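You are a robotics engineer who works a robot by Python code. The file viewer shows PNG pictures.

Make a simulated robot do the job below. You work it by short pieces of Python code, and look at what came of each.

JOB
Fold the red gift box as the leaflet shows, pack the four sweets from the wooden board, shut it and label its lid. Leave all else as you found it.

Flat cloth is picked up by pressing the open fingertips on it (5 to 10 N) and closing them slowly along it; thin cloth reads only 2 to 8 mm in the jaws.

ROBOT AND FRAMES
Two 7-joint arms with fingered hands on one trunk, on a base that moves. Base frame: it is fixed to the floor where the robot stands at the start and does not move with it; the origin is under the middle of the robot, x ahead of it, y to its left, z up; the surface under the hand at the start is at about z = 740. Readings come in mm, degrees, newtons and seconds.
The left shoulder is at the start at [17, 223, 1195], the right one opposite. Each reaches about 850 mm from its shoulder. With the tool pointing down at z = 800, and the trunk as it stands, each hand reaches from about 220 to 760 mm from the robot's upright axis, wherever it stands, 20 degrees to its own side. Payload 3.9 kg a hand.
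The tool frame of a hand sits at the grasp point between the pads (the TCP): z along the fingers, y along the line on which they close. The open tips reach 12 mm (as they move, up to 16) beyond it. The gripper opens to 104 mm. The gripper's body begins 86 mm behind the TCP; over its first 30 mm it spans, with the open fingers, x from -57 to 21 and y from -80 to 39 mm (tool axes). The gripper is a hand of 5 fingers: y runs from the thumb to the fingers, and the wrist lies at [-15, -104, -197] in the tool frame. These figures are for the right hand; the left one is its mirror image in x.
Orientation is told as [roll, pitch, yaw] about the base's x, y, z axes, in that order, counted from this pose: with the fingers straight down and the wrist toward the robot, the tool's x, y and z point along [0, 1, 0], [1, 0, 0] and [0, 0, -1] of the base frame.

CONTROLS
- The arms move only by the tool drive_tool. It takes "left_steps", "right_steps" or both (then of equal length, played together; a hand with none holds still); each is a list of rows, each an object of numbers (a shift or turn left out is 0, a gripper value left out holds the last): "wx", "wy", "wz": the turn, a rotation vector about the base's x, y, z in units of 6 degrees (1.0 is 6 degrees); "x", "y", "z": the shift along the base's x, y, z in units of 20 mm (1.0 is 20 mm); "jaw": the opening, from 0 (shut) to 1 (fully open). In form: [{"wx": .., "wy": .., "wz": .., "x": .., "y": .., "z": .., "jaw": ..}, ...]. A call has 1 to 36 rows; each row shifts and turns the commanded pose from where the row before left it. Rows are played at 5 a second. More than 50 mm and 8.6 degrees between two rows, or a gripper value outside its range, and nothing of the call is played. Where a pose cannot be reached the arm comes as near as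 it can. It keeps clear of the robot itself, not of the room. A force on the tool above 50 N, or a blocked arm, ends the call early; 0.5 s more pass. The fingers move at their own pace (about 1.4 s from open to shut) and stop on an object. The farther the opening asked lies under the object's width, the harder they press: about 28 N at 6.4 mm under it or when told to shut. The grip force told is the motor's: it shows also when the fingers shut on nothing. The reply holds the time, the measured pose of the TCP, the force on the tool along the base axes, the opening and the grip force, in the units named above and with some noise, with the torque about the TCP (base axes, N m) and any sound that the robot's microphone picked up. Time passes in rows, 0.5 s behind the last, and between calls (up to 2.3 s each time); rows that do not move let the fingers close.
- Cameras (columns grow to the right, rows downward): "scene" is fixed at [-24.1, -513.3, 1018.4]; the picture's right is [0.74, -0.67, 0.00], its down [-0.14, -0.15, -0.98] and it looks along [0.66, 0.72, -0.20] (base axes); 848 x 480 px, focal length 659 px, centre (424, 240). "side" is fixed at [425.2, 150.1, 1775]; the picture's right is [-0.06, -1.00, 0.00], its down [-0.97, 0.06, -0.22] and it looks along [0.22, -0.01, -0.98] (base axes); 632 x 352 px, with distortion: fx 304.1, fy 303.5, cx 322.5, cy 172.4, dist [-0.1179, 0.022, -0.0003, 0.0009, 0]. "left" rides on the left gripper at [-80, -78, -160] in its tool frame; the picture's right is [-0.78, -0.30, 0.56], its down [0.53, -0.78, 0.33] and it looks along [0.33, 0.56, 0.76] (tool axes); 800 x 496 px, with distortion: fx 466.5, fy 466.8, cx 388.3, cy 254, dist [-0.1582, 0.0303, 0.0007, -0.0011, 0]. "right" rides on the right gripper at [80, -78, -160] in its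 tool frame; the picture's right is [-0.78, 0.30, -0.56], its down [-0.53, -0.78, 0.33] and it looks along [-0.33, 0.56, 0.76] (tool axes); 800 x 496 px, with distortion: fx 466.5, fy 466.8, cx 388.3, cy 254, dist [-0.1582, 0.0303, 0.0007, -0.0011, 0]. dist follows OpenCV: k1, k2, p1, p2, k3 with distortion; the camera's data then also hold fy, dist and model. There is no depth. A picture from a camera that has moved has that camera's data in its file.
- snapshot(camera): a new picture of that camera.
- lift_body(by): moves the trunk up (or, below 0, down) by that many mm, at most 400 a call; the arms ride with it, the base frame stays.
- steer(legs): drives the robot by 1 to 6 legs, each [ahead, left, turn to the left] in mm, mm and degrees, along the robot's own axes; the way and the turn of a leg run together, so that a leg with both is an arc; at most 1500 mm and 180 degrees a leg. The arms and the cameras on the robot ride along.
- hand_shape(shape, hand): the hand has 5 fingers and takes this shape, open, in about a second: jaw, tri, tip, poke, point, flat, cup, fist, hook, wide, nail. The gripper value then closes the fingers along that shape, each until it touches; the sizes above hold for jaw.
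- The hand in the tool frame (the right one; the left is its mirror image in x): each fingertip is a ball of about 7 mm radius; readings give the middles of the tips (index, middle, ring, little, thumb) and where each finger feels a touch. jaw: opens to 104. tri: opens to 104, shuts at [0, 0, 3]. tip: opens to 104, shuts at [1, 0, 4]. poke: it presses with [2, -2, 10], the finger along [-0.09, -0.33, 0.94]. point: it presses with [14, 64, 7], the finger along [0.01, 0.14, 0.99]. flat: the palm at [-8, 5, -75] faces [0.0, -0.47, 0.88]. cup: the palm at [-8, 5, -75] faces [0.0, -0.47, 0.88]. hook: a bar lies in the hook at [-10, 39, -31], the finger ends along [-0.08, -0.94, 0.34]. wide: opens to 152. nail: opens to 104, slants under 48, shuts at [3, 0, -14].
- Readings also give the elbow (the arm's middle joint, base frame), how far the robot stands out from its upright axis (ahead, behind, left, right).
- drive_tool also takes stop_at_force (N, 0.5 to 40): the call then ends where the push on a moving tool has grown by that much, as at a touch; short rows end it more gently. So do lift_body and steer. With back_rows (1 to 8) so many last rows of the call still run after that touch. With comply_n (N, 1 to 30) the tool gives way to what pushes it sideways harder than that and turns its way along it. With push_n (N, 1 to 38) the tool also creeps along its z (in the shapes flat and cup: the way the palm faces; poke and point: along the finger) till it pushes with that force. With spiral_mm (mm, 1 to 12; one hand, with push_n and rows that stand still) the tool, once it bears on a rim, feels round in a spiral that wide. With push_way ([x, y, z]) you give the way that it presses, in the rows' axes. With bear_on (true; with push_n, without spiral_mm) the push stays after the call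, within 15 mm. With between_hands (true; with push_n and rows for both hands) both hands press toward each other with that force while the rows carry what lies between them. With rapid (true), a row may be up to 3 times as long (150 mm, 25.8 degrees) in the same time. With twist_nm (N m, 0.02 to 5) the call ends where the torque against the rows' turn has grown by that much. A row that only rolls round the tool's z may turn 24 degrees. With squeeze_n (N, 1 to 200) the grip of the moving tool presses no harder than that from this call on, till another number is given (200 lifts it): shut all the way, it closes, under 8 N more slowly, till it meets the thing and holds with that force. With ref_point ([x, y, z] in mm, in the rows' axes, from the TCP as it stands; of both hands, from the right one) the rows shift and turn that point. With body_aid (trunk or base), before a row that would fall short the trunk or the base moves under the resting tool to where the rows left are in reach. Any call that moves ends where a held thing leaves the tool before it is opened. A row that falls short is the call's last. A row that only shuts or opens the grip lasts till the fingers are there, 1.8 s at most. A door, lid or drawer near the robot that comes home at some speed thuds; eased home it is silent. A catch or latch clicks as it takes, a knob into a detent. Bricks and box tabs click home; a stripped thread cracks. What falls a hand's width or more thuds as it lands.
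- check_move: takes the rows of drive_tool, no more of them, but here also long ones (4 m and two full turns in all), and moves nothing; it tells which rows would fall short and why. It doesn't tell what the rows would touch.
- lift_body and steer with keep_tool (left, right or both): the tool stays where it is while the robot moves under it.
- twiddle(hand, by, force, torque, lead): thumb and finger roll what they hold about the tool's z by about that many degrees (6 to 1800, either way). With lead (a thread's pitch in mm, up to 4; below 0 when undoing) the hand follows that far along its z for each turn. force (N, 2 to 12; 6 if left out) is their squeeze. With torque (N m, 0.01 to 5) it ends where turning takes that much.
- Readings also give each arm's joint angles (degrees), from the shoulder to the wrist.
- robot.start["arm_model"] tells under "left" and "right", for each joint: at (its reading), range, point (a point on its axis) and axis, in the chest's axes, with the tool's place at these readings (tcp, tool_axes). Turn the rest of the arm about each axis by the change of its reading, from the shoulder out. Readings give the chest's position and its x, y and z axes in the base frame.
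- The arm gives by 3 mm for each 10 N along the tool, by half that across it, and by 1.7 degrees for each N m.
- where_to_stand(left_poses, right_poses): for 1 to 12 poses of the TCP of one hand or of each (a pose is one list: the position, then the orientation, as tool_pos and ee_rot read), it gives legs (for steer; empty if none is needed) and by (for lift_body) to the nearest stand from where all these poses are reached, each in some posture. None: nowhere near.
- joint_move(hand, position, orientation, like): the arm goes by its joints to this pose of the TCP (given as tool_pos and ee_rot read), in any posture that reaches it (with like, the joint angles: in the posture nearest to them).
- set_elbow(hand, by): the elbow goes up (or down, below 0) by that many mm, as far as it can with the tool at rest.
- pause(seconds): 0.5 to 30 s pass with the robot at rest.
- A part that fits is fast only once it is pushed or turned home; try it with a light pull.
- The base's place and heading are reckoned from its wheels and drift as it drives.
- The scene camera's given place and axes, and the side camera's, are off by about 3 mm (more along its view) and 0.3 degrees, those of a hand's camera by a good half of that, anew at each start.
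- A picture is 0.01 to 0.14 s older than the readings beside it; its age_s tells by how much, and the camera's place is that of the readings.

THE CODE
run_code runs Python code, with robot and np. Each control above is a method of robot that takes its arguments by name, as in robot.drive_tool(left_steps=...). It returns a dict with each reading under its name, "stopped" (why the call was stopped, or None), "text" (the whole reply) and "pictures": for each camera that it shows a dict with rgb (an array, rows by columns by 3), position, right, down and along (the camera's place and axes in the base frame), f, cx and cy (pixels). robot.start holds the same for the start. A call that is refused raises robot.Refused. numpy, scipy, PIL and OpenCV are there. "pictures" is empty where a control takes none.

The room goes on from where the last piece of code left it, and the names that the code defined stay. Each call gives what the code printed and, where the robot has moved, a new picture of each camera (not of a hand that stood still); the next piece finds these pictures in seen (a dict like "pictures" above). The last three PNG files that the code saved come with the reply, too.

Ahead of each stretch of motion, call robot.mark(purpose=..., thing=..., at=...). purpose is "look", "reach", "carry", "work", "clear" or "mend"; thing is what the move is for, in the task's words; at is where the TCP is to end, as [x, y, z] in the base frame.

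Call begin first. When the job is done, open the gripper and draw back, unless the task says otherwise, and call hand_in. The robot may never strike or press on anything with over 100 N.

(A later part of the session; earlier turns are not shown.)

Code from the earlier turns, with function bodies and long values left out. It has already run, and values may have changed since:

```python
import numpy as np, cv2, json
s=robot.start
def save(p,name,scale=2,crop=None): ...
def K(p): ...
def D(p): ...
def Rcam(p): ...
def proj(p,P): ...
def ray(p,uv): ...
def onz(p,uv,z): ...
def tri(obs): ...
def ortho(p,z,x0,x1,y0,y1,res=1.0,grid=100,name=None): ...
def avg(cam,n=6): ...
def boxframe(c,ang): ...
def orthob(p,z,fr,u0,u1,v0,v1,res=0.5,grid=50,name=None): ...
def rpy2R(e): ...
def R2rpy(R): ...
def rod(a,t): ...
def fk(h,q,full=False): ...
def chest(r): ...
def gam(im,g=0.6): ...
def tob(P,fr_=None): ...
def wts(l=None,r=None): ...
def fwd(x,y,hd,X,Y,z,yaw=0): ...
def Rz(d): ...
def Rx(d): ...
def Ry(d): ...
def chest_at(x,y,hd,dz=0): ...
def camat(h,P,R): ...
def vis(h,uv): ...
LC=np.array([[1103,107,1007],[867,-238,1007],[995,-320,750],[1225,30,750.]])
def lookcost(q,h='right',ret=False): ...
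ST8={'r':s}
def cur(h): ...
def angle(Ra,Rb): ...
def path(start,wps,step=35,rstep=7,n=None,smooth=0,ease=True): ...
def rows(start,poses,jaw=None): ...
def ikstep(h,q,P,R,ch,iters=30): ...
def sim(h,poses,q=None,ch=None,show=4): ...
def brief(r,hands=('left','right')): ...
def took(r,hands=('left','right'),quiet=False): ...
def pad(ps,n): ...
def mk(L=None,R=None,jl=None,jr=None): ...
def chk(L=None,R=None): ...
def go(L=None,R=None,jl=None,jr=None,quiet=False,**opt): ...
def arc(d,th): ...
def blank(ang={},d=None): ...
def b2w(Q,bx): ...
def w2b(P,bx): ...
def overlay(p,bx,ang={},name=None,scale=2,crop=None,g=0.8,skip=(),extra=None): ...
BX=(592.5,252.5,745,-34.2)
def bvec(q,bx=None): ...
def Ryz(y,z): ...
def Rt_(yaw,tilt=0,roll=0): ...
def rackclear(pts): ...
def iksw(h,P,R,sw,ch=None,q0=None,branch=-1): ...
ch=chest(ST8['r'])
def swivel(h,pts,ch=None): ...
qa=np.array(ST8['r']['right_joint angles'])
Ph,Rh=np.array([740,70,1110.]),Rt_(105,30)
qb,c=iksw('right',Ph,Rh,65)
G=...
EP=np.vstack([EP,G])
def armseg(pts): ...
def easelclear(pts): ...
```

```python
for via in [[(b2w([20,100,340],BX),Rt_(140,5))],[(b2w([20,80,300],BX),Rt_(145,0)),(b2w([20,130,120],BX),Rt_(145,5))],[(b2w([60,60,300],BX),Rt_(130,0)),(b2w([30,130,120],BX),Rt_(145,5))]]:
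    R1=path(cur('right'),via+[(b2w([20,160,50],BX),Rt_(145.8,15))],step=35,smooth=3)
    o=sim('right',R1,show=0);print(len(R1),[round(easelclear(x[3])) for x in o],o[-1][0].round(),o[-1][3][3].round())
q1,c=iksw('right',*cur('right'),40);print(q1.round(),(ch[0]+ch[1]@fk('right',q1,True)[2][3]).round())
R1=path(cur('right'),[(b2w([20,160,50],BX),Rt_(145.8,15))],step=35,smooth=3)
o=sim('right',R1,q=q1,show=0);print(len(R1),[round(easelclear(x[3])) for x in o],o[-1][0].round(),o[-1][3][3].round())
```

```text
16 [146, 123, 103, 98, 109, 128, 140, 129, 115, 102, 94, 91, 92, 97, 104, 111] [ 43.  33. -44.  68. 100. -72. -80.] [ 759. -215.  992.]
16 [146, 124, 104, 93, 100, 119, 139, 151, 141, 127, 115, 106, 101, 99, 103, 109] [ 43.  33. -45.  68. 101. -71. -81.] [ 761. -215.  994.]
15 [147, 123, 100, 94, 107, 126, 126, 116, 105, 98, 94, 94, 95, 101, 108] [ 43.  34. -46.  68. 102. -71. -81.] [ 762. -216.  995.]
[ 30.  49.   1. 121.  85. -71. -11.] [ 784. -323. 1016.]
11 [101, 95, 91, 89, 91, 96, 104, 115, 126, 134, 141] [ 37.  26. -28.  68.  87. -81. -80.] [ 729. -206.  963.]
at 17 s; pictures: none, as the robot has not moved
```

```python
R1=path(cur('right'),[(b2w([10,110,350],BX),Rt_(135,0)),(b2w([5,130,150],BX),Rt_(145.8,3)),(b2w([10,150,50],BX),Rt_(145.8,15))],step=33,smooth=3)
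n=len(R1)
L1=path(cur('left'),[(b2w([80,-170,150],BX),Rt_(40)),(b2w([40,-35,45],BX),Rt_(30))],smooth=3,n=n)
o=sim('right',R1,show=0);ce=[round(easelclear(x[3])) for x in o];print(n,ce,o[-1][0].round())
o=sim('left',L1,show=0);cr=[round(rackclear(x[3])) for x in o];print(cr);chk(L1,R1)
if min(ce)>=93 and min(cr)>95:
    robot.mark(purpose="reach",thing="front wall of the red gift box",at=list(b2w([10,150,50],BX)))
    r=go(L1,R1,jr=[None]*(n-8)+[0.33]*8)
    print(r['right_fingertips'],r['right_elbow'],r['left_elbow'])
    overlay(r['pictures']['right'],BX,name='r.png');overlay(r['pictures']['left'],BX,name='l.png')
```

```text
17 [146, 124, 106, 105, 121, 142, 157, 149, 139, 128, 120, 114, 111, 107, 106, 111, 117] [ 44.  31. -45.  65. 100. -72. -81.]
[136, 129, 124, 116, 112, 107, 104, 103, 104, 108, 114, 122, 132, 143, 154, 164, 174]
check: every row is in reach
left fingertips at the last pose, as now bent (base frame): [[594.0, 263.0, 788.0], [586.0, 278.0, 787.0], [578.0, 293.0, 791.0], [568.0, 305.0, 810.0], [489.0, 210.0, 788.0]]
right fingertips at the last pose, as now bent (base frame): [[665.0, 191.0, 808.0], [730.0, 158.0, 839.0], [743.0, 168.0, 846.0], [752.0, 175.0, 853.0], [759.0, 127.0, 777.0]]
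t 21.9 stopped None
  left [542.4, 240.5, 790.5] [0.0, 0.1, 30.1] F [0.0, 0.5, 0.3] gap 103.7 gf 0.0 q [35.0, 23.0, -54.0, 100.0, 23.0, -68.0, 30.0]
  right [710.1, 158.7, 795.5] [-0.2, -15.2, 145.9] F [-0.4, -0.5, -0.1] gap 34.4 gf 0.1 q [43.0, 31.0, -44.0, 66.0, 99.0, -72.0, -80.0]
  > left joints allow a turn about the tool's z of: [180.0, -90.0]
  > right joints allow a turn about the tool's z of: [180.0, -100.0]
  > stops so far: 1
[[1.8, 24.2, -14.1], [-10.3, -4.4, -47.1], [-25.2, -7.2, -56.0], [-35.7, -9.5, -61.7], [1.9, -24.7, -14.4]] [752.7, -200.3, 990.9] [143.5, 173.7, 943.2]
Traceback (most recent call last):
  File "code26", line 11, in <module>
    overlay(r['pictures']['right'],BX,name='r.png');overlay(r['pictures']['left'],BX,name='l.png')
            ~~~~~~~~~~~~~^^^^^^^^^
KeyError: 'right'
at 22 s; pictures: scene, right, left, side
```

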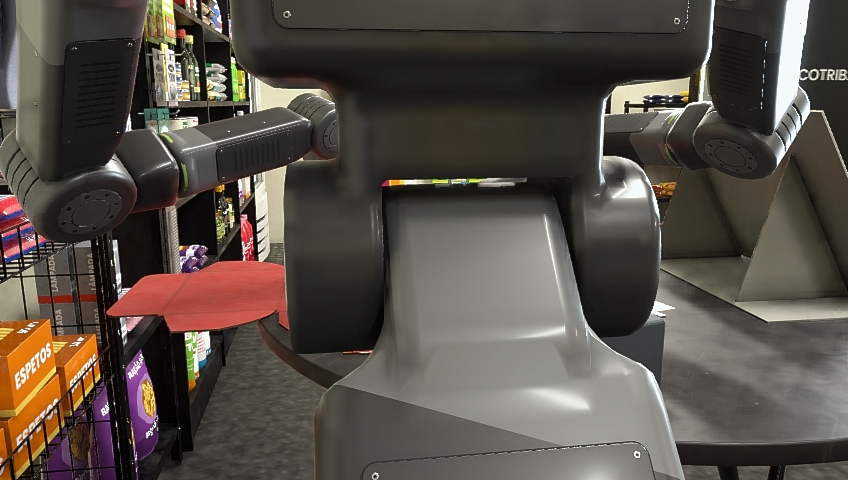

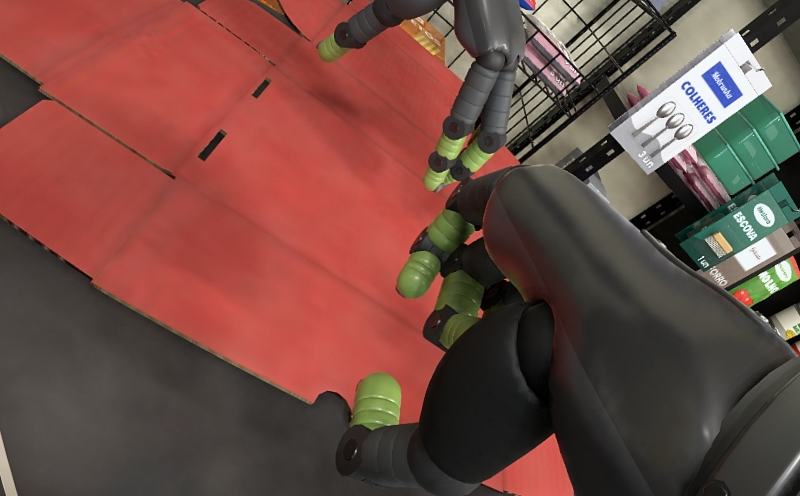

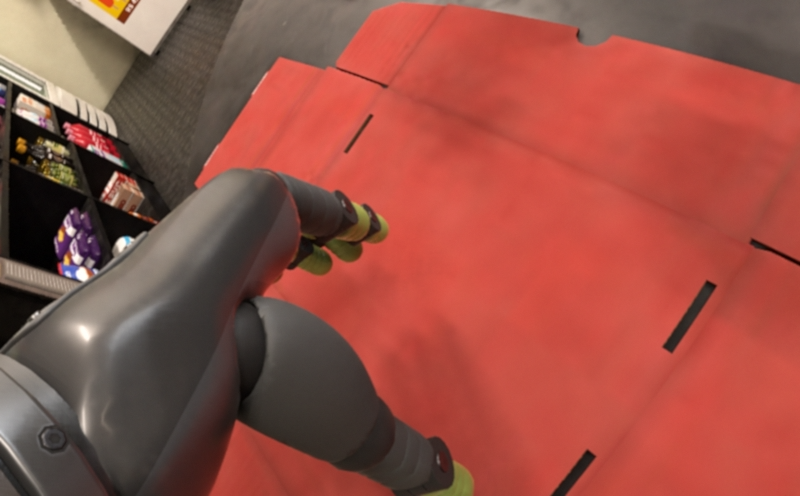

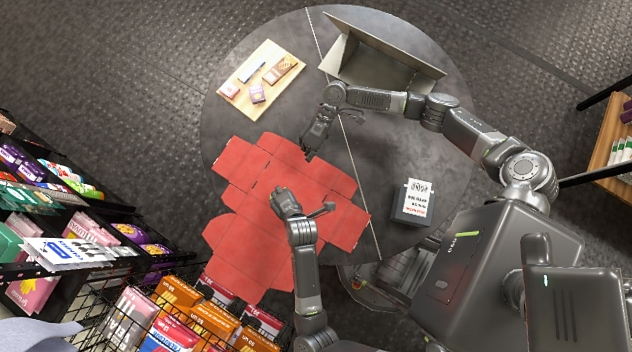

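```python
def snap(c): return robot.snapshot(camera=c)['pictures'][c]
pr=avg('right',4);pl=avg('left',4)
def toolray(h,p,uv,x):
    P,R=cur(h);o=R.T@(p['position']-P);d=R.T@ray(p,uv)[0];return o+d*(x-o[0])/d[0]
for nm,uv,x in [('thumb IP',(351,452),11),('thumb tipc',(378,393),2),('thumb end',(378,372),2),('idx DIP',(425,243),10),('idx tipc',(413,282),2),('idx end',(403,297),2),('idx PIP',(460,200),10)]:
    print(nm,toolray('right',pr,uv,x).round(1))
print(proj(pr,cur('right')[0]+np.array(ST8['r']['right_fingertips'])@cur('right')[1].T).round())
save(gam(pr['rgb'],0.6),'a.png',5,(290,100,560,496))
overlay(pr,BX,name='r.png');overlay(pl,BX,name='l.png')
```

```text
thumb IP [ 11.  -51.6 -30.1]
thumb tipc [  2.  -26.6 -18.1]
thumb end [  2.  -17.5 -13. ]
idx DIP [ 10.   31.3 -31.2]
idx tipc [  2.   22.5 -17. ]
idx end [  2.   16.4 -12.8]
idx PIP [ 10.   45.5 -47.4]
[[410. 281.]
 [472. 339.]
 [519. 361.]
 [551. 378.]
 [374. 389.]]
at 22 s; pictures: a.png, r.png, l.png
```

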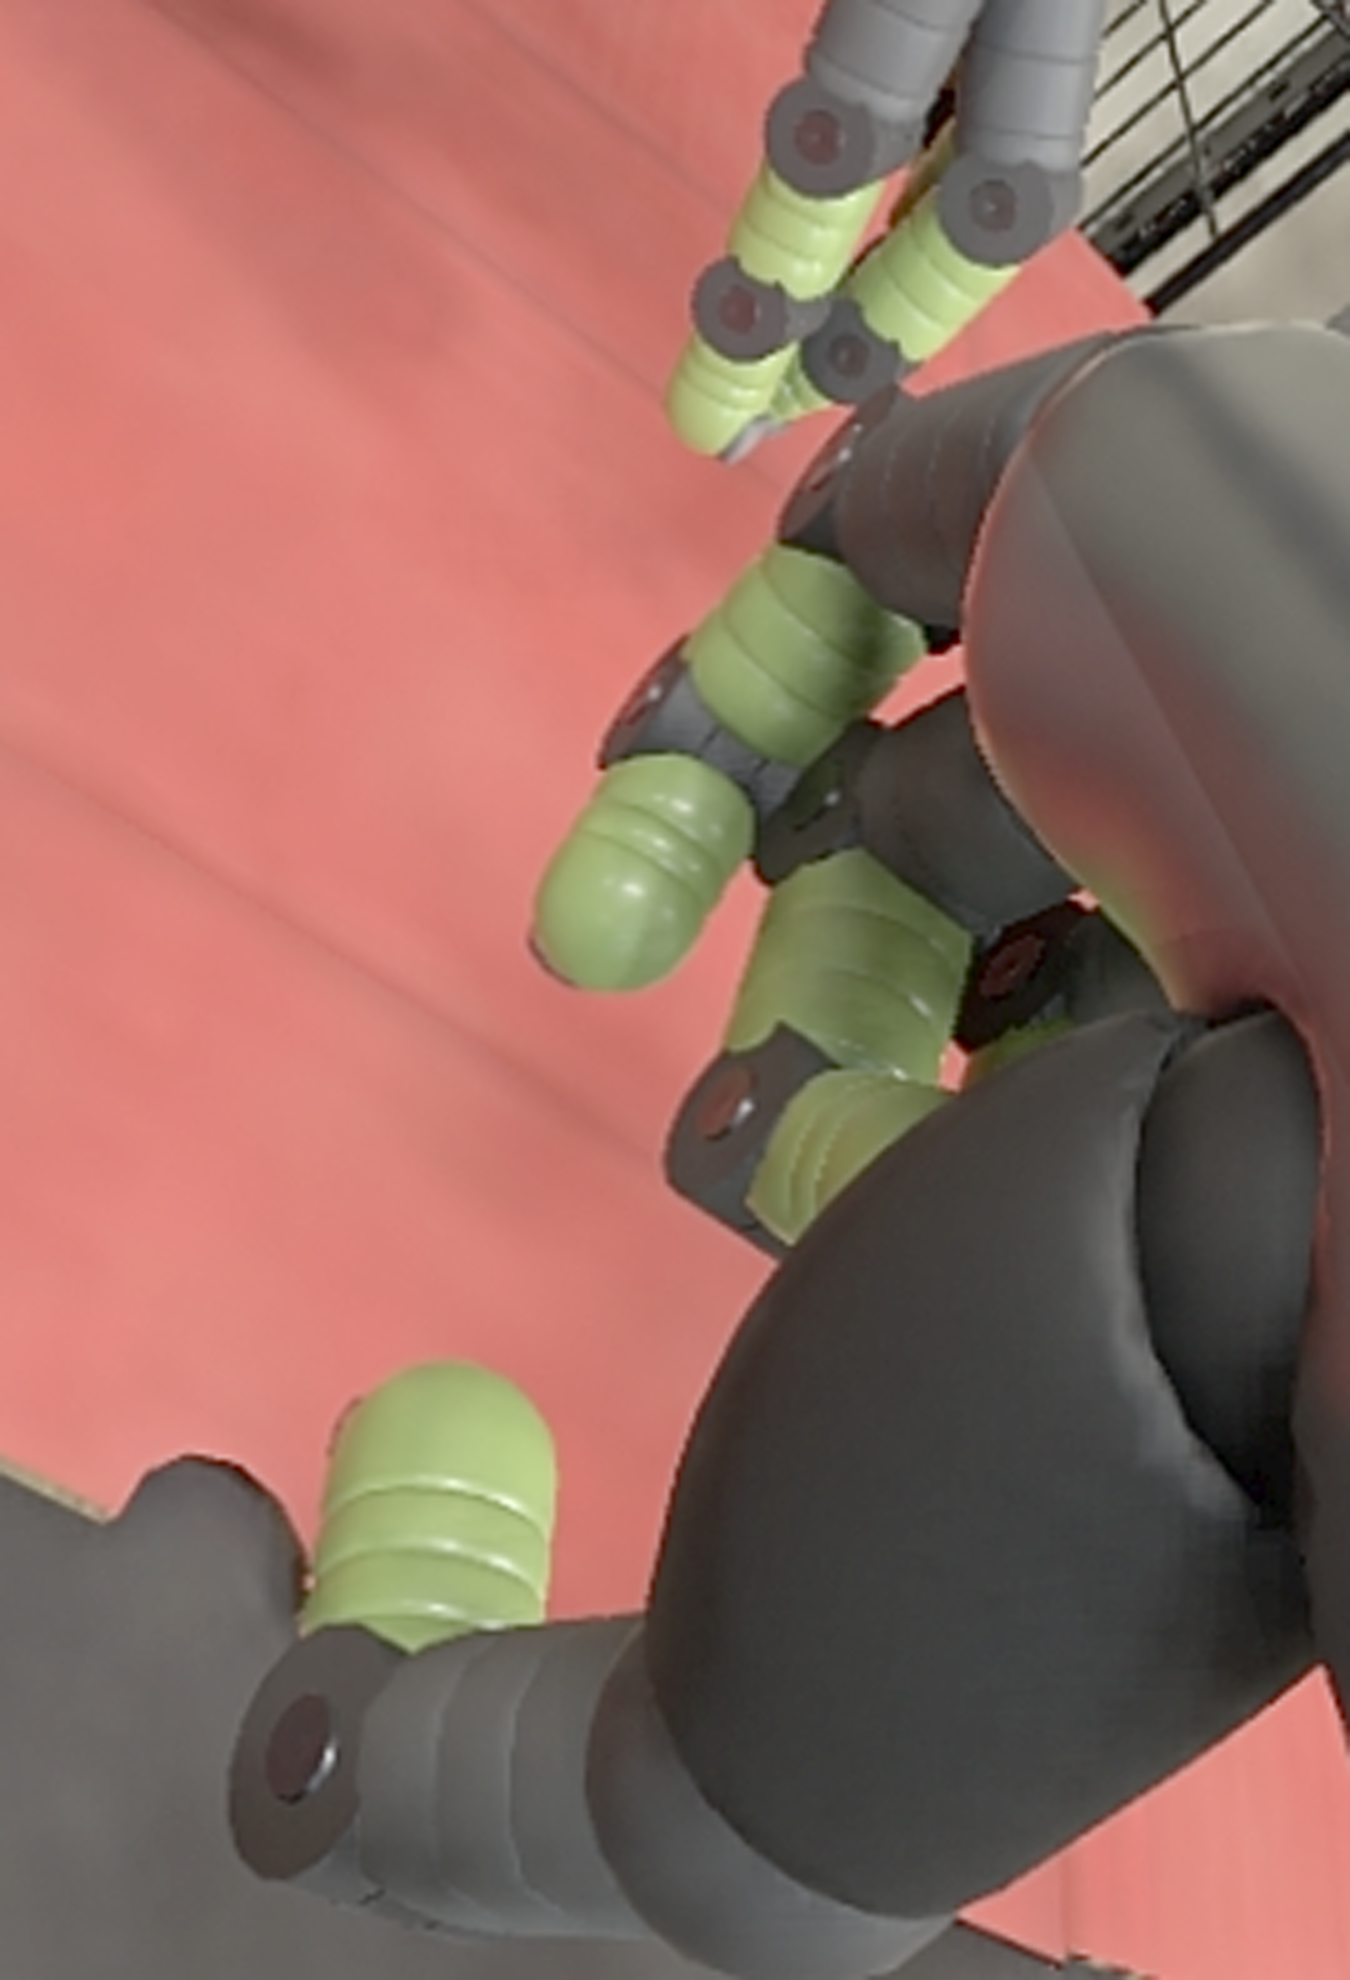

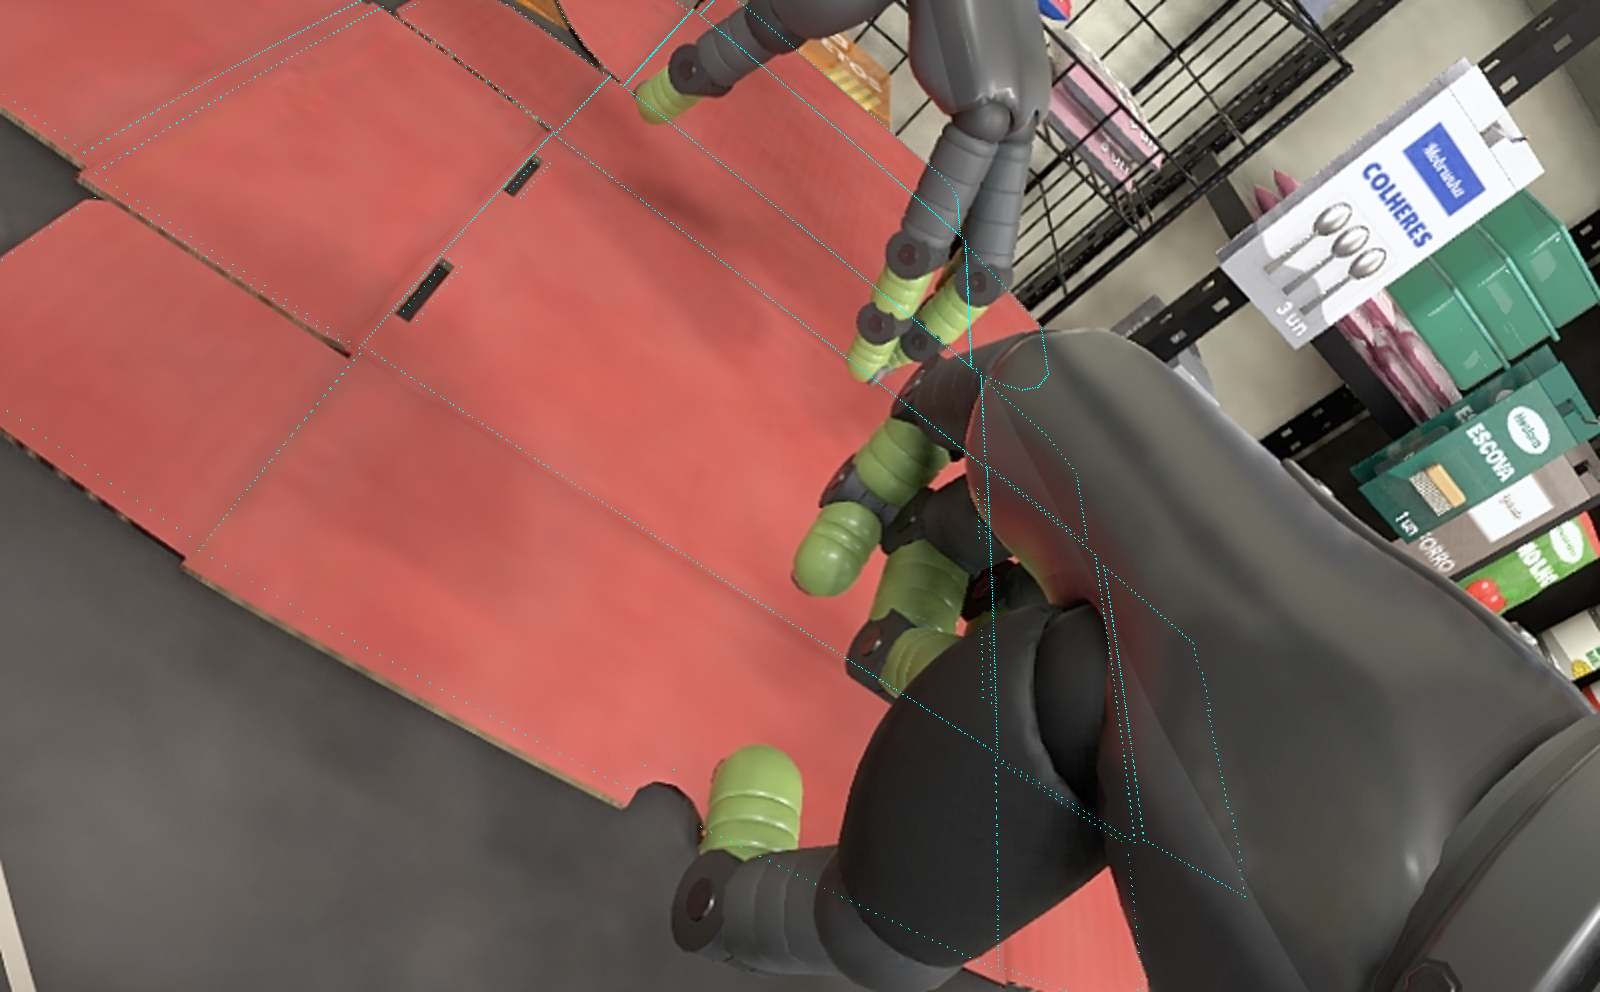

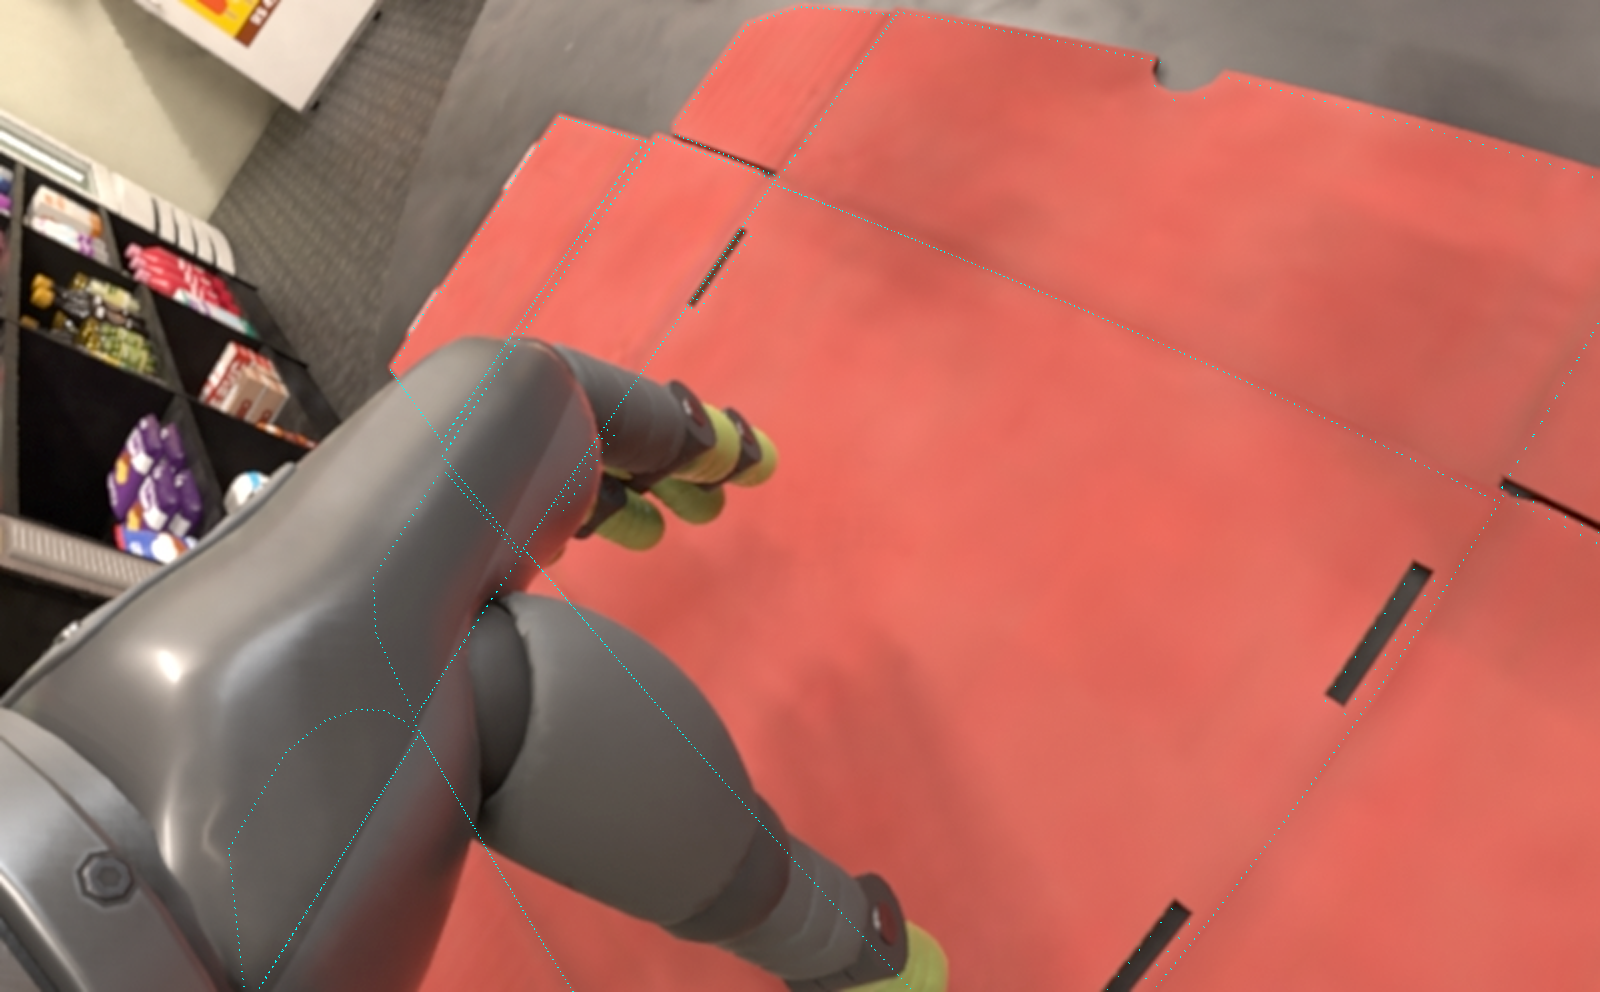

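```python
BX=(594.0,251.5,744,-34.2)
def tipat(h,R,tip,target): return np.asarray(target,float)-R@np.asarray(tip,float)
TH=np.array(ST8['r']['right_fingertips'][4])
RF=Rt_(145.8,6)
L1=path(cur('left'),[(b2w([20,-45,18],BX),Rt_(30))],n=4)
R1=path(cur('right'),[(tipat('right',RF,TH,b2w([50,174,16],BX)),RF)],n=4)
robot.mark(purpose="reach",thing="base of the red gift box (hold it down)",at=list(b2w([20,-45,11],BX)))
r=go(L1,R1,quiet=True)
r=took(robot.drive_tool(left_steps=[{}]*4,push_n=8,bear_on=True))
print(r['left_fingertips']);print(w2b(cur('left')[0],BX))
print([k for k in r if k not in s])
```

```text
t 24.6 stopped None
  left [544.7, 261.0, 752.3] [0.0, -1.0, 30.3] F [-2.0, 0.1, 7.5] gap 102.6 gf 0.0 q [34.0, 22.0, -54.0, 92.0, 22.0, -60.0, 27.0]
  right [690.3, 128.5, 748.9] [-0.3, -6.0, 145.7] F [0.5, -0.8, -1.0] gap 34.4 gf 0.1 q [40.0, 34.0, -50.0, 74.0, 91.0, -66.0, -74.0]
  > left_mean force: [-0.98, -0.2, 3.47]
  > left_still pressing with: 8
  > left_touch: [-, [9.6, 60.8, 11.1], -, -, -]
  > right_mean force: [-0.06, -0.1, -0.01]
  > left joints allow a turn about the tool's z of: [120.0, -100.0]
  > stops so far: 1
[[-6.2, 58.0, 3.3], [10.5, 57.6, 4.0], [28.3, 59.4, 0.5], [43.4, 56.7, -19.4], [0.0, -58.8, 2.5]]
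[ 19.85344507 -46.1148644    8.3       ]
['left_mean force', 'left_still pressing with', 'left_touch', 'right_mean force', "left joints allow a turn about the tool's z of", 'stops so far']
at 25 s; pictures: scene, right, left, side
```

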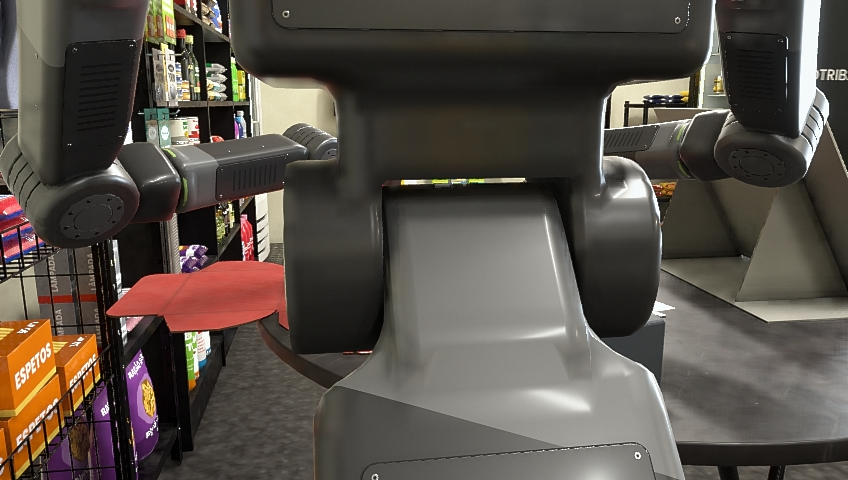

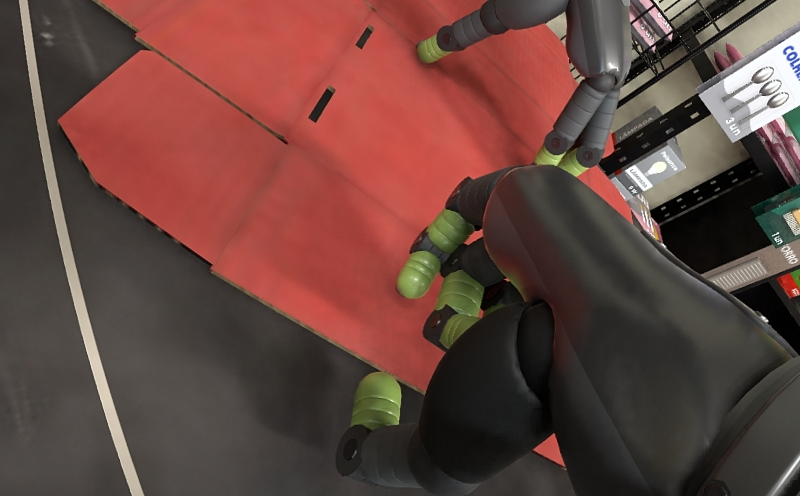

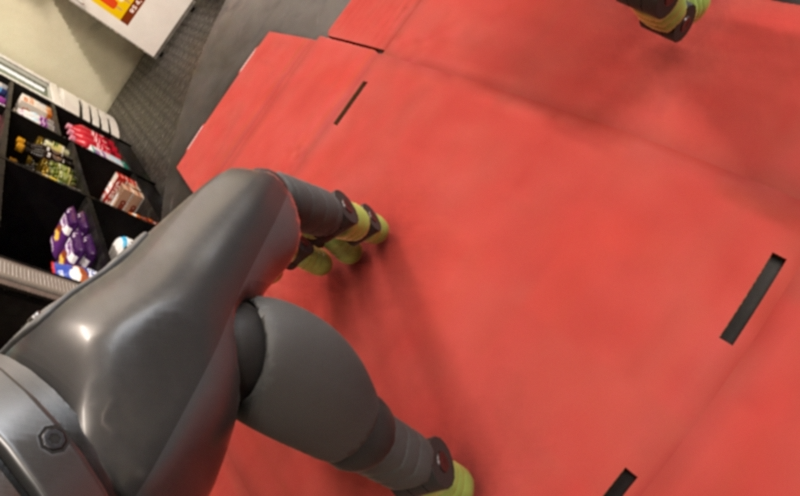

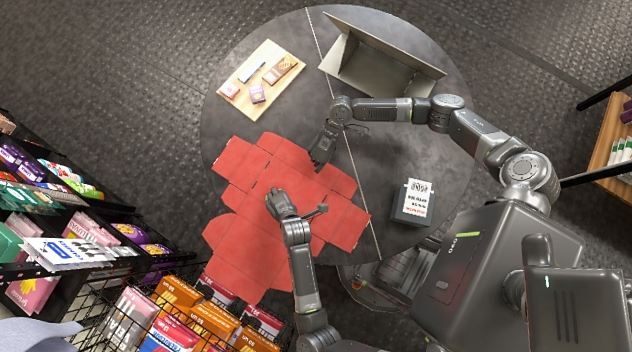

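```python
BX=(594.0,251.5,742.2,-34.2)
pr=seen['right']
print(w2b(onz(pr,[(212,272),(300,322),(420,394),(60,122),(309,119),(333,90)],742.2),BX).round(1))
robot.mark(purpose="work",thing="front wall of the red gift box",at=list(cur('right')[0]+bvec([0,-22,-11])))
d=bvec([0,-2.2,0])/20
st=[{'z':-0.3},{},{},{},{}]+[{'x':float(d[0]),'y':float(d[1])}]*10+[{}]*2
r=took(robot.drive_tool(right_steps=st,push_n=2.5,push_way=[0,0,-1]))
def tips(h,bx=None):
    P,R=cur(h);return w2b(P+np.array(ST8['r'][h+'_fingertips'])@R.T,bx or BX).round(1)
print(tips('right'))
pr=avg('right',3);save(gam(pr['rgb'],0.7),'a.png',5,(250,260,520,496))
```

```text
[[118.7 157.1   0. ]
 [ 79.8 156.1   0. ]
 [ 16.3 157.4   0. ]
 [195.4 138.3   0. ]
 [118.   54.3   0. ]
 [115.7  21.6   0. ]]
t 28.5 stopped None
  left [545.1, 261.2, 751.8] [0.2, -1.1, 30.2] F [0.1, 1.5, 7.7] gap 104.0 gf 0.1 q [34.0, 22.0, -54.0, 92.0, 22.0, -60.0, 28.0]
  right [674.2, 140.2, 736.3] [-0.3, -5.9, 145.6] F [3.4, -3.5, 2.1] gap 34.8 gf 0.0 q [40.0, 31.0, -51.0, 72.0, 89.0, -64.0, -73.0]
  > left_mean force: [-1.22, 1.11, 7.0]
  > left_still pressing with: 8
  > left_touch: [-, [8.7, 64.7, 11.0], -, -, [-0.4, -59.2, 9.6]]
  > right_mean force: [3.9, -3.51, 3.0]
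  > right_touch: [-, -, -, -, [-1.1, -24.7, -7.1]]
  > right joints allow a turn about the tool's z of: [180.0, -110.0]
  > stops so far: 1
[[ 48.8 106.3  10.6]
 [ 37.  138.2  40.6]
 [ 22.1 141.9  49.2]
 [ 11.7 144.8  54.7]
 [ 48.1 157.1   6.6]]
at 29 s; pictures: scene, right, side, a.png
```

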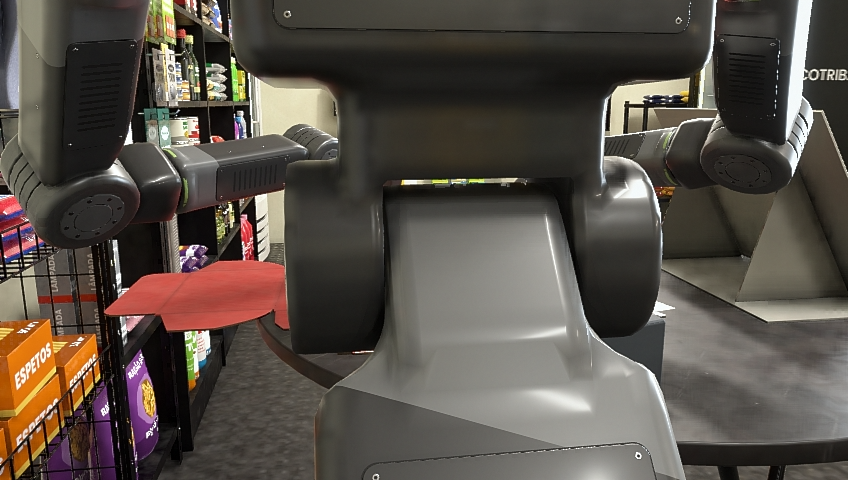

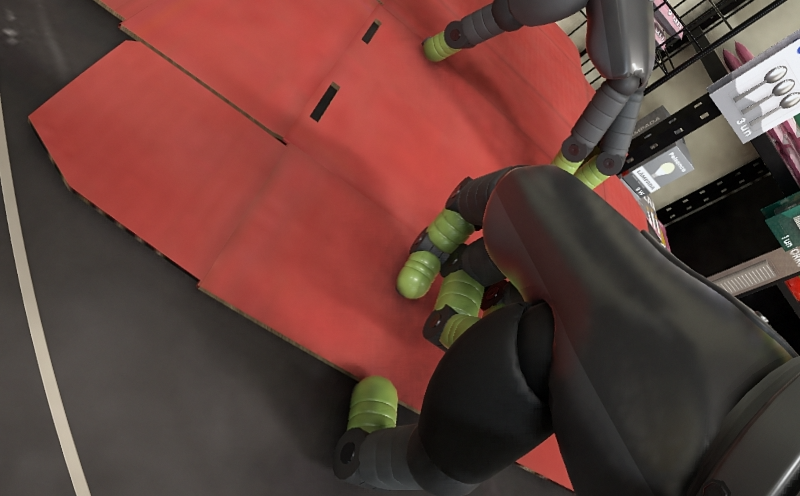

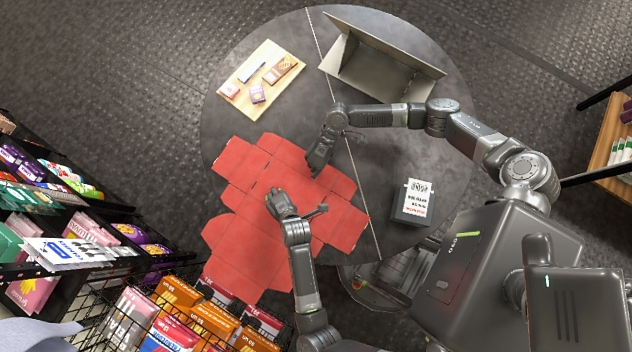

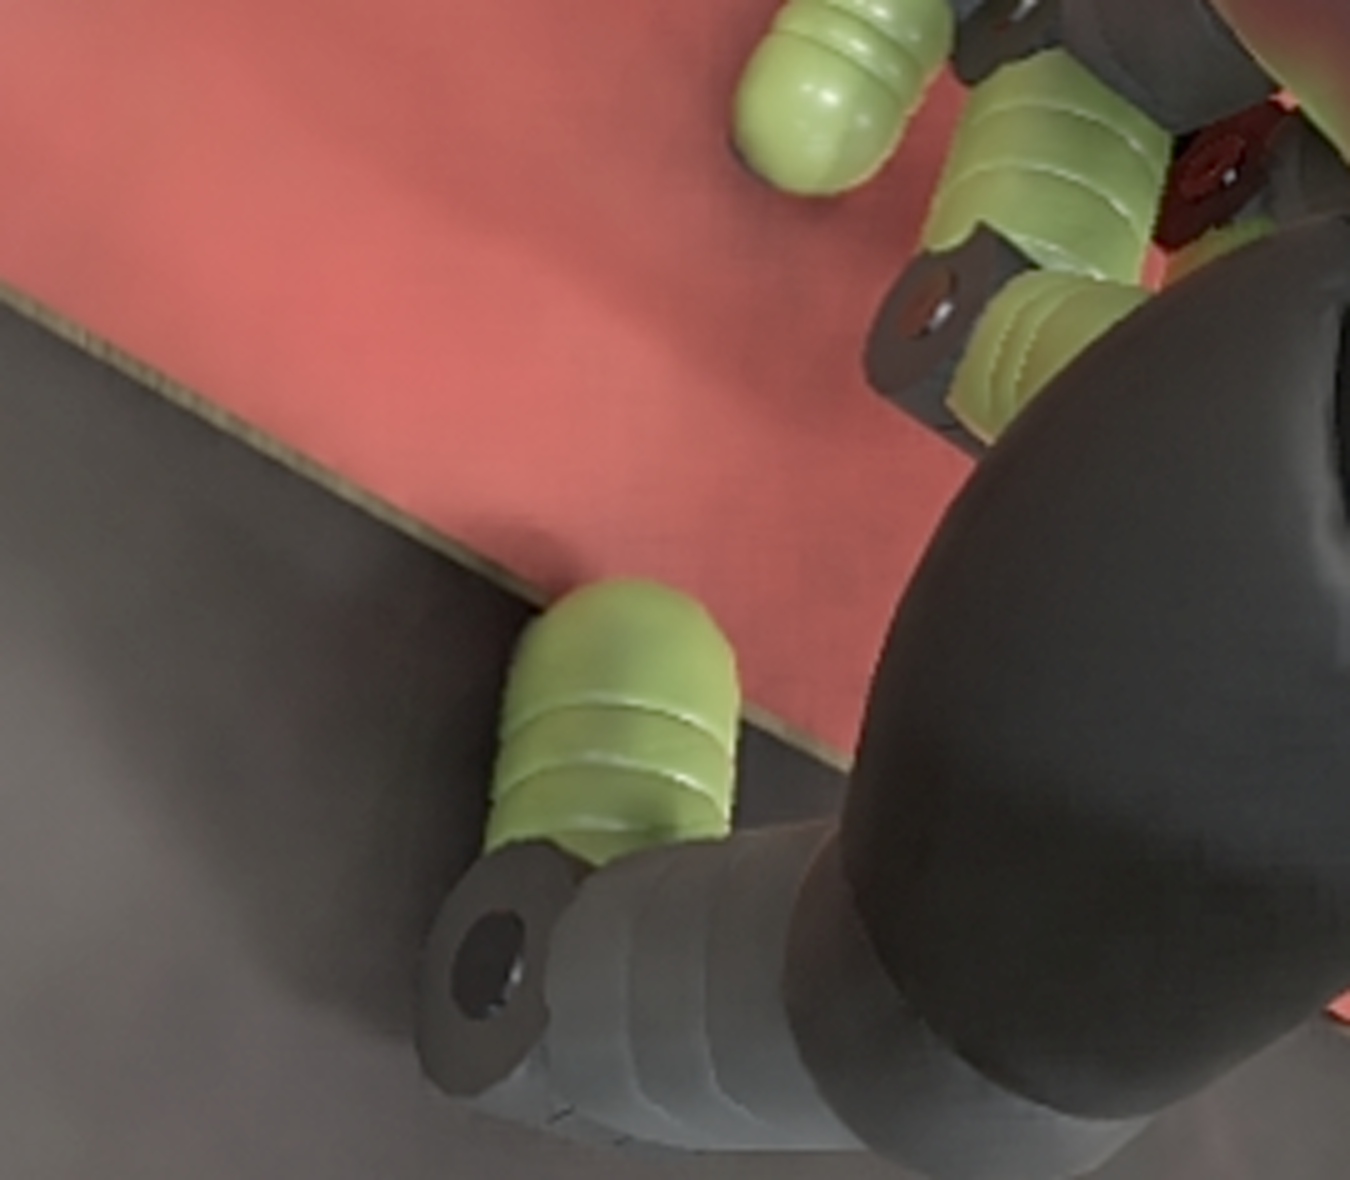

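```python
print(w2b(onz(pr,[(199,287),(300,347),(410,408),(29,118),(311,118),(334,84),(364,43)],742.2),BX).round(1))
pl=avg('left',2)
print(w2b(onz(pl,[(380,52),(335,123),(365,82),(723,340),(784,258)],742.2),BX).round(1))
P,R=cur('right');rad=77.
def arcp(th,r): return bvec([0,r*np.cos(np.radians(th))-rad,r*np.sin(np.radians(th))])
R1=[(P+arcp(t,rad-0.5*k/6),R) for k,t in enumerate([1.5,4,8,13,18,23,27])]
robot.mark(purpose="work",thing="front wall of the red gift box",at=list(R1[-1][0]))
r=go(None,R1+[R1[-1]]*2);print(tips('right'))
pr=avg('right',3);save(gam(pr['rgb'],0.7),'a.png',5,(250,260,520,496));pl=snap('left')
```

```text
[[119.6 152.1   0. ]
 [ 79.4 152.6   0. ]
 [ 28.3 152.8   0. ]
 [196.2 133.1   0. ]
 [117.2  50.1   0. ]
 [116.8  17.1   0. ]
 [115.3 -35.3   0. ]]
[[-129.4   78.9    0. ]
 [-124.1   24.     0. ]
 [-123.3   56.3    0. ]
 [ 113.9   24.1    0. ]
 [ 116.1   57.5    0. ]]
t 31.7 stopped None
  right [666.6, 145.3, 768.5] [-0.3, -5.9, 145.6] F [-0.2, 0.1, 0.1] gap 34.4 gf 0.1 q [41.0, 32.0, -51.0, 78.0, 88.0, -66.0, -67.0]
  > left_mean force: [-0.41, 1.66, 7.83]
  > left_still pressing with: 8
  > left_touch: [-, [9.3, 61.6, 10.5], -, -, [0.4, -59.3, 9.2]]
  > right_mean force: [-0.01, 0.14, -0.04]
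  > right joints allow a turn about the tool's z of: [170.0, -120.0]
  > stops so far: 1
[[ 48.8  97.1  42.8]
 [ 37.  129.   72.8]
 [ 22.2 132.8  81.4]
 [ 11.7 135.7  86.9]
 [ 49.2 145.9  38.1]]
at 32 s; pictures: scene, right, left, side, a.png
```

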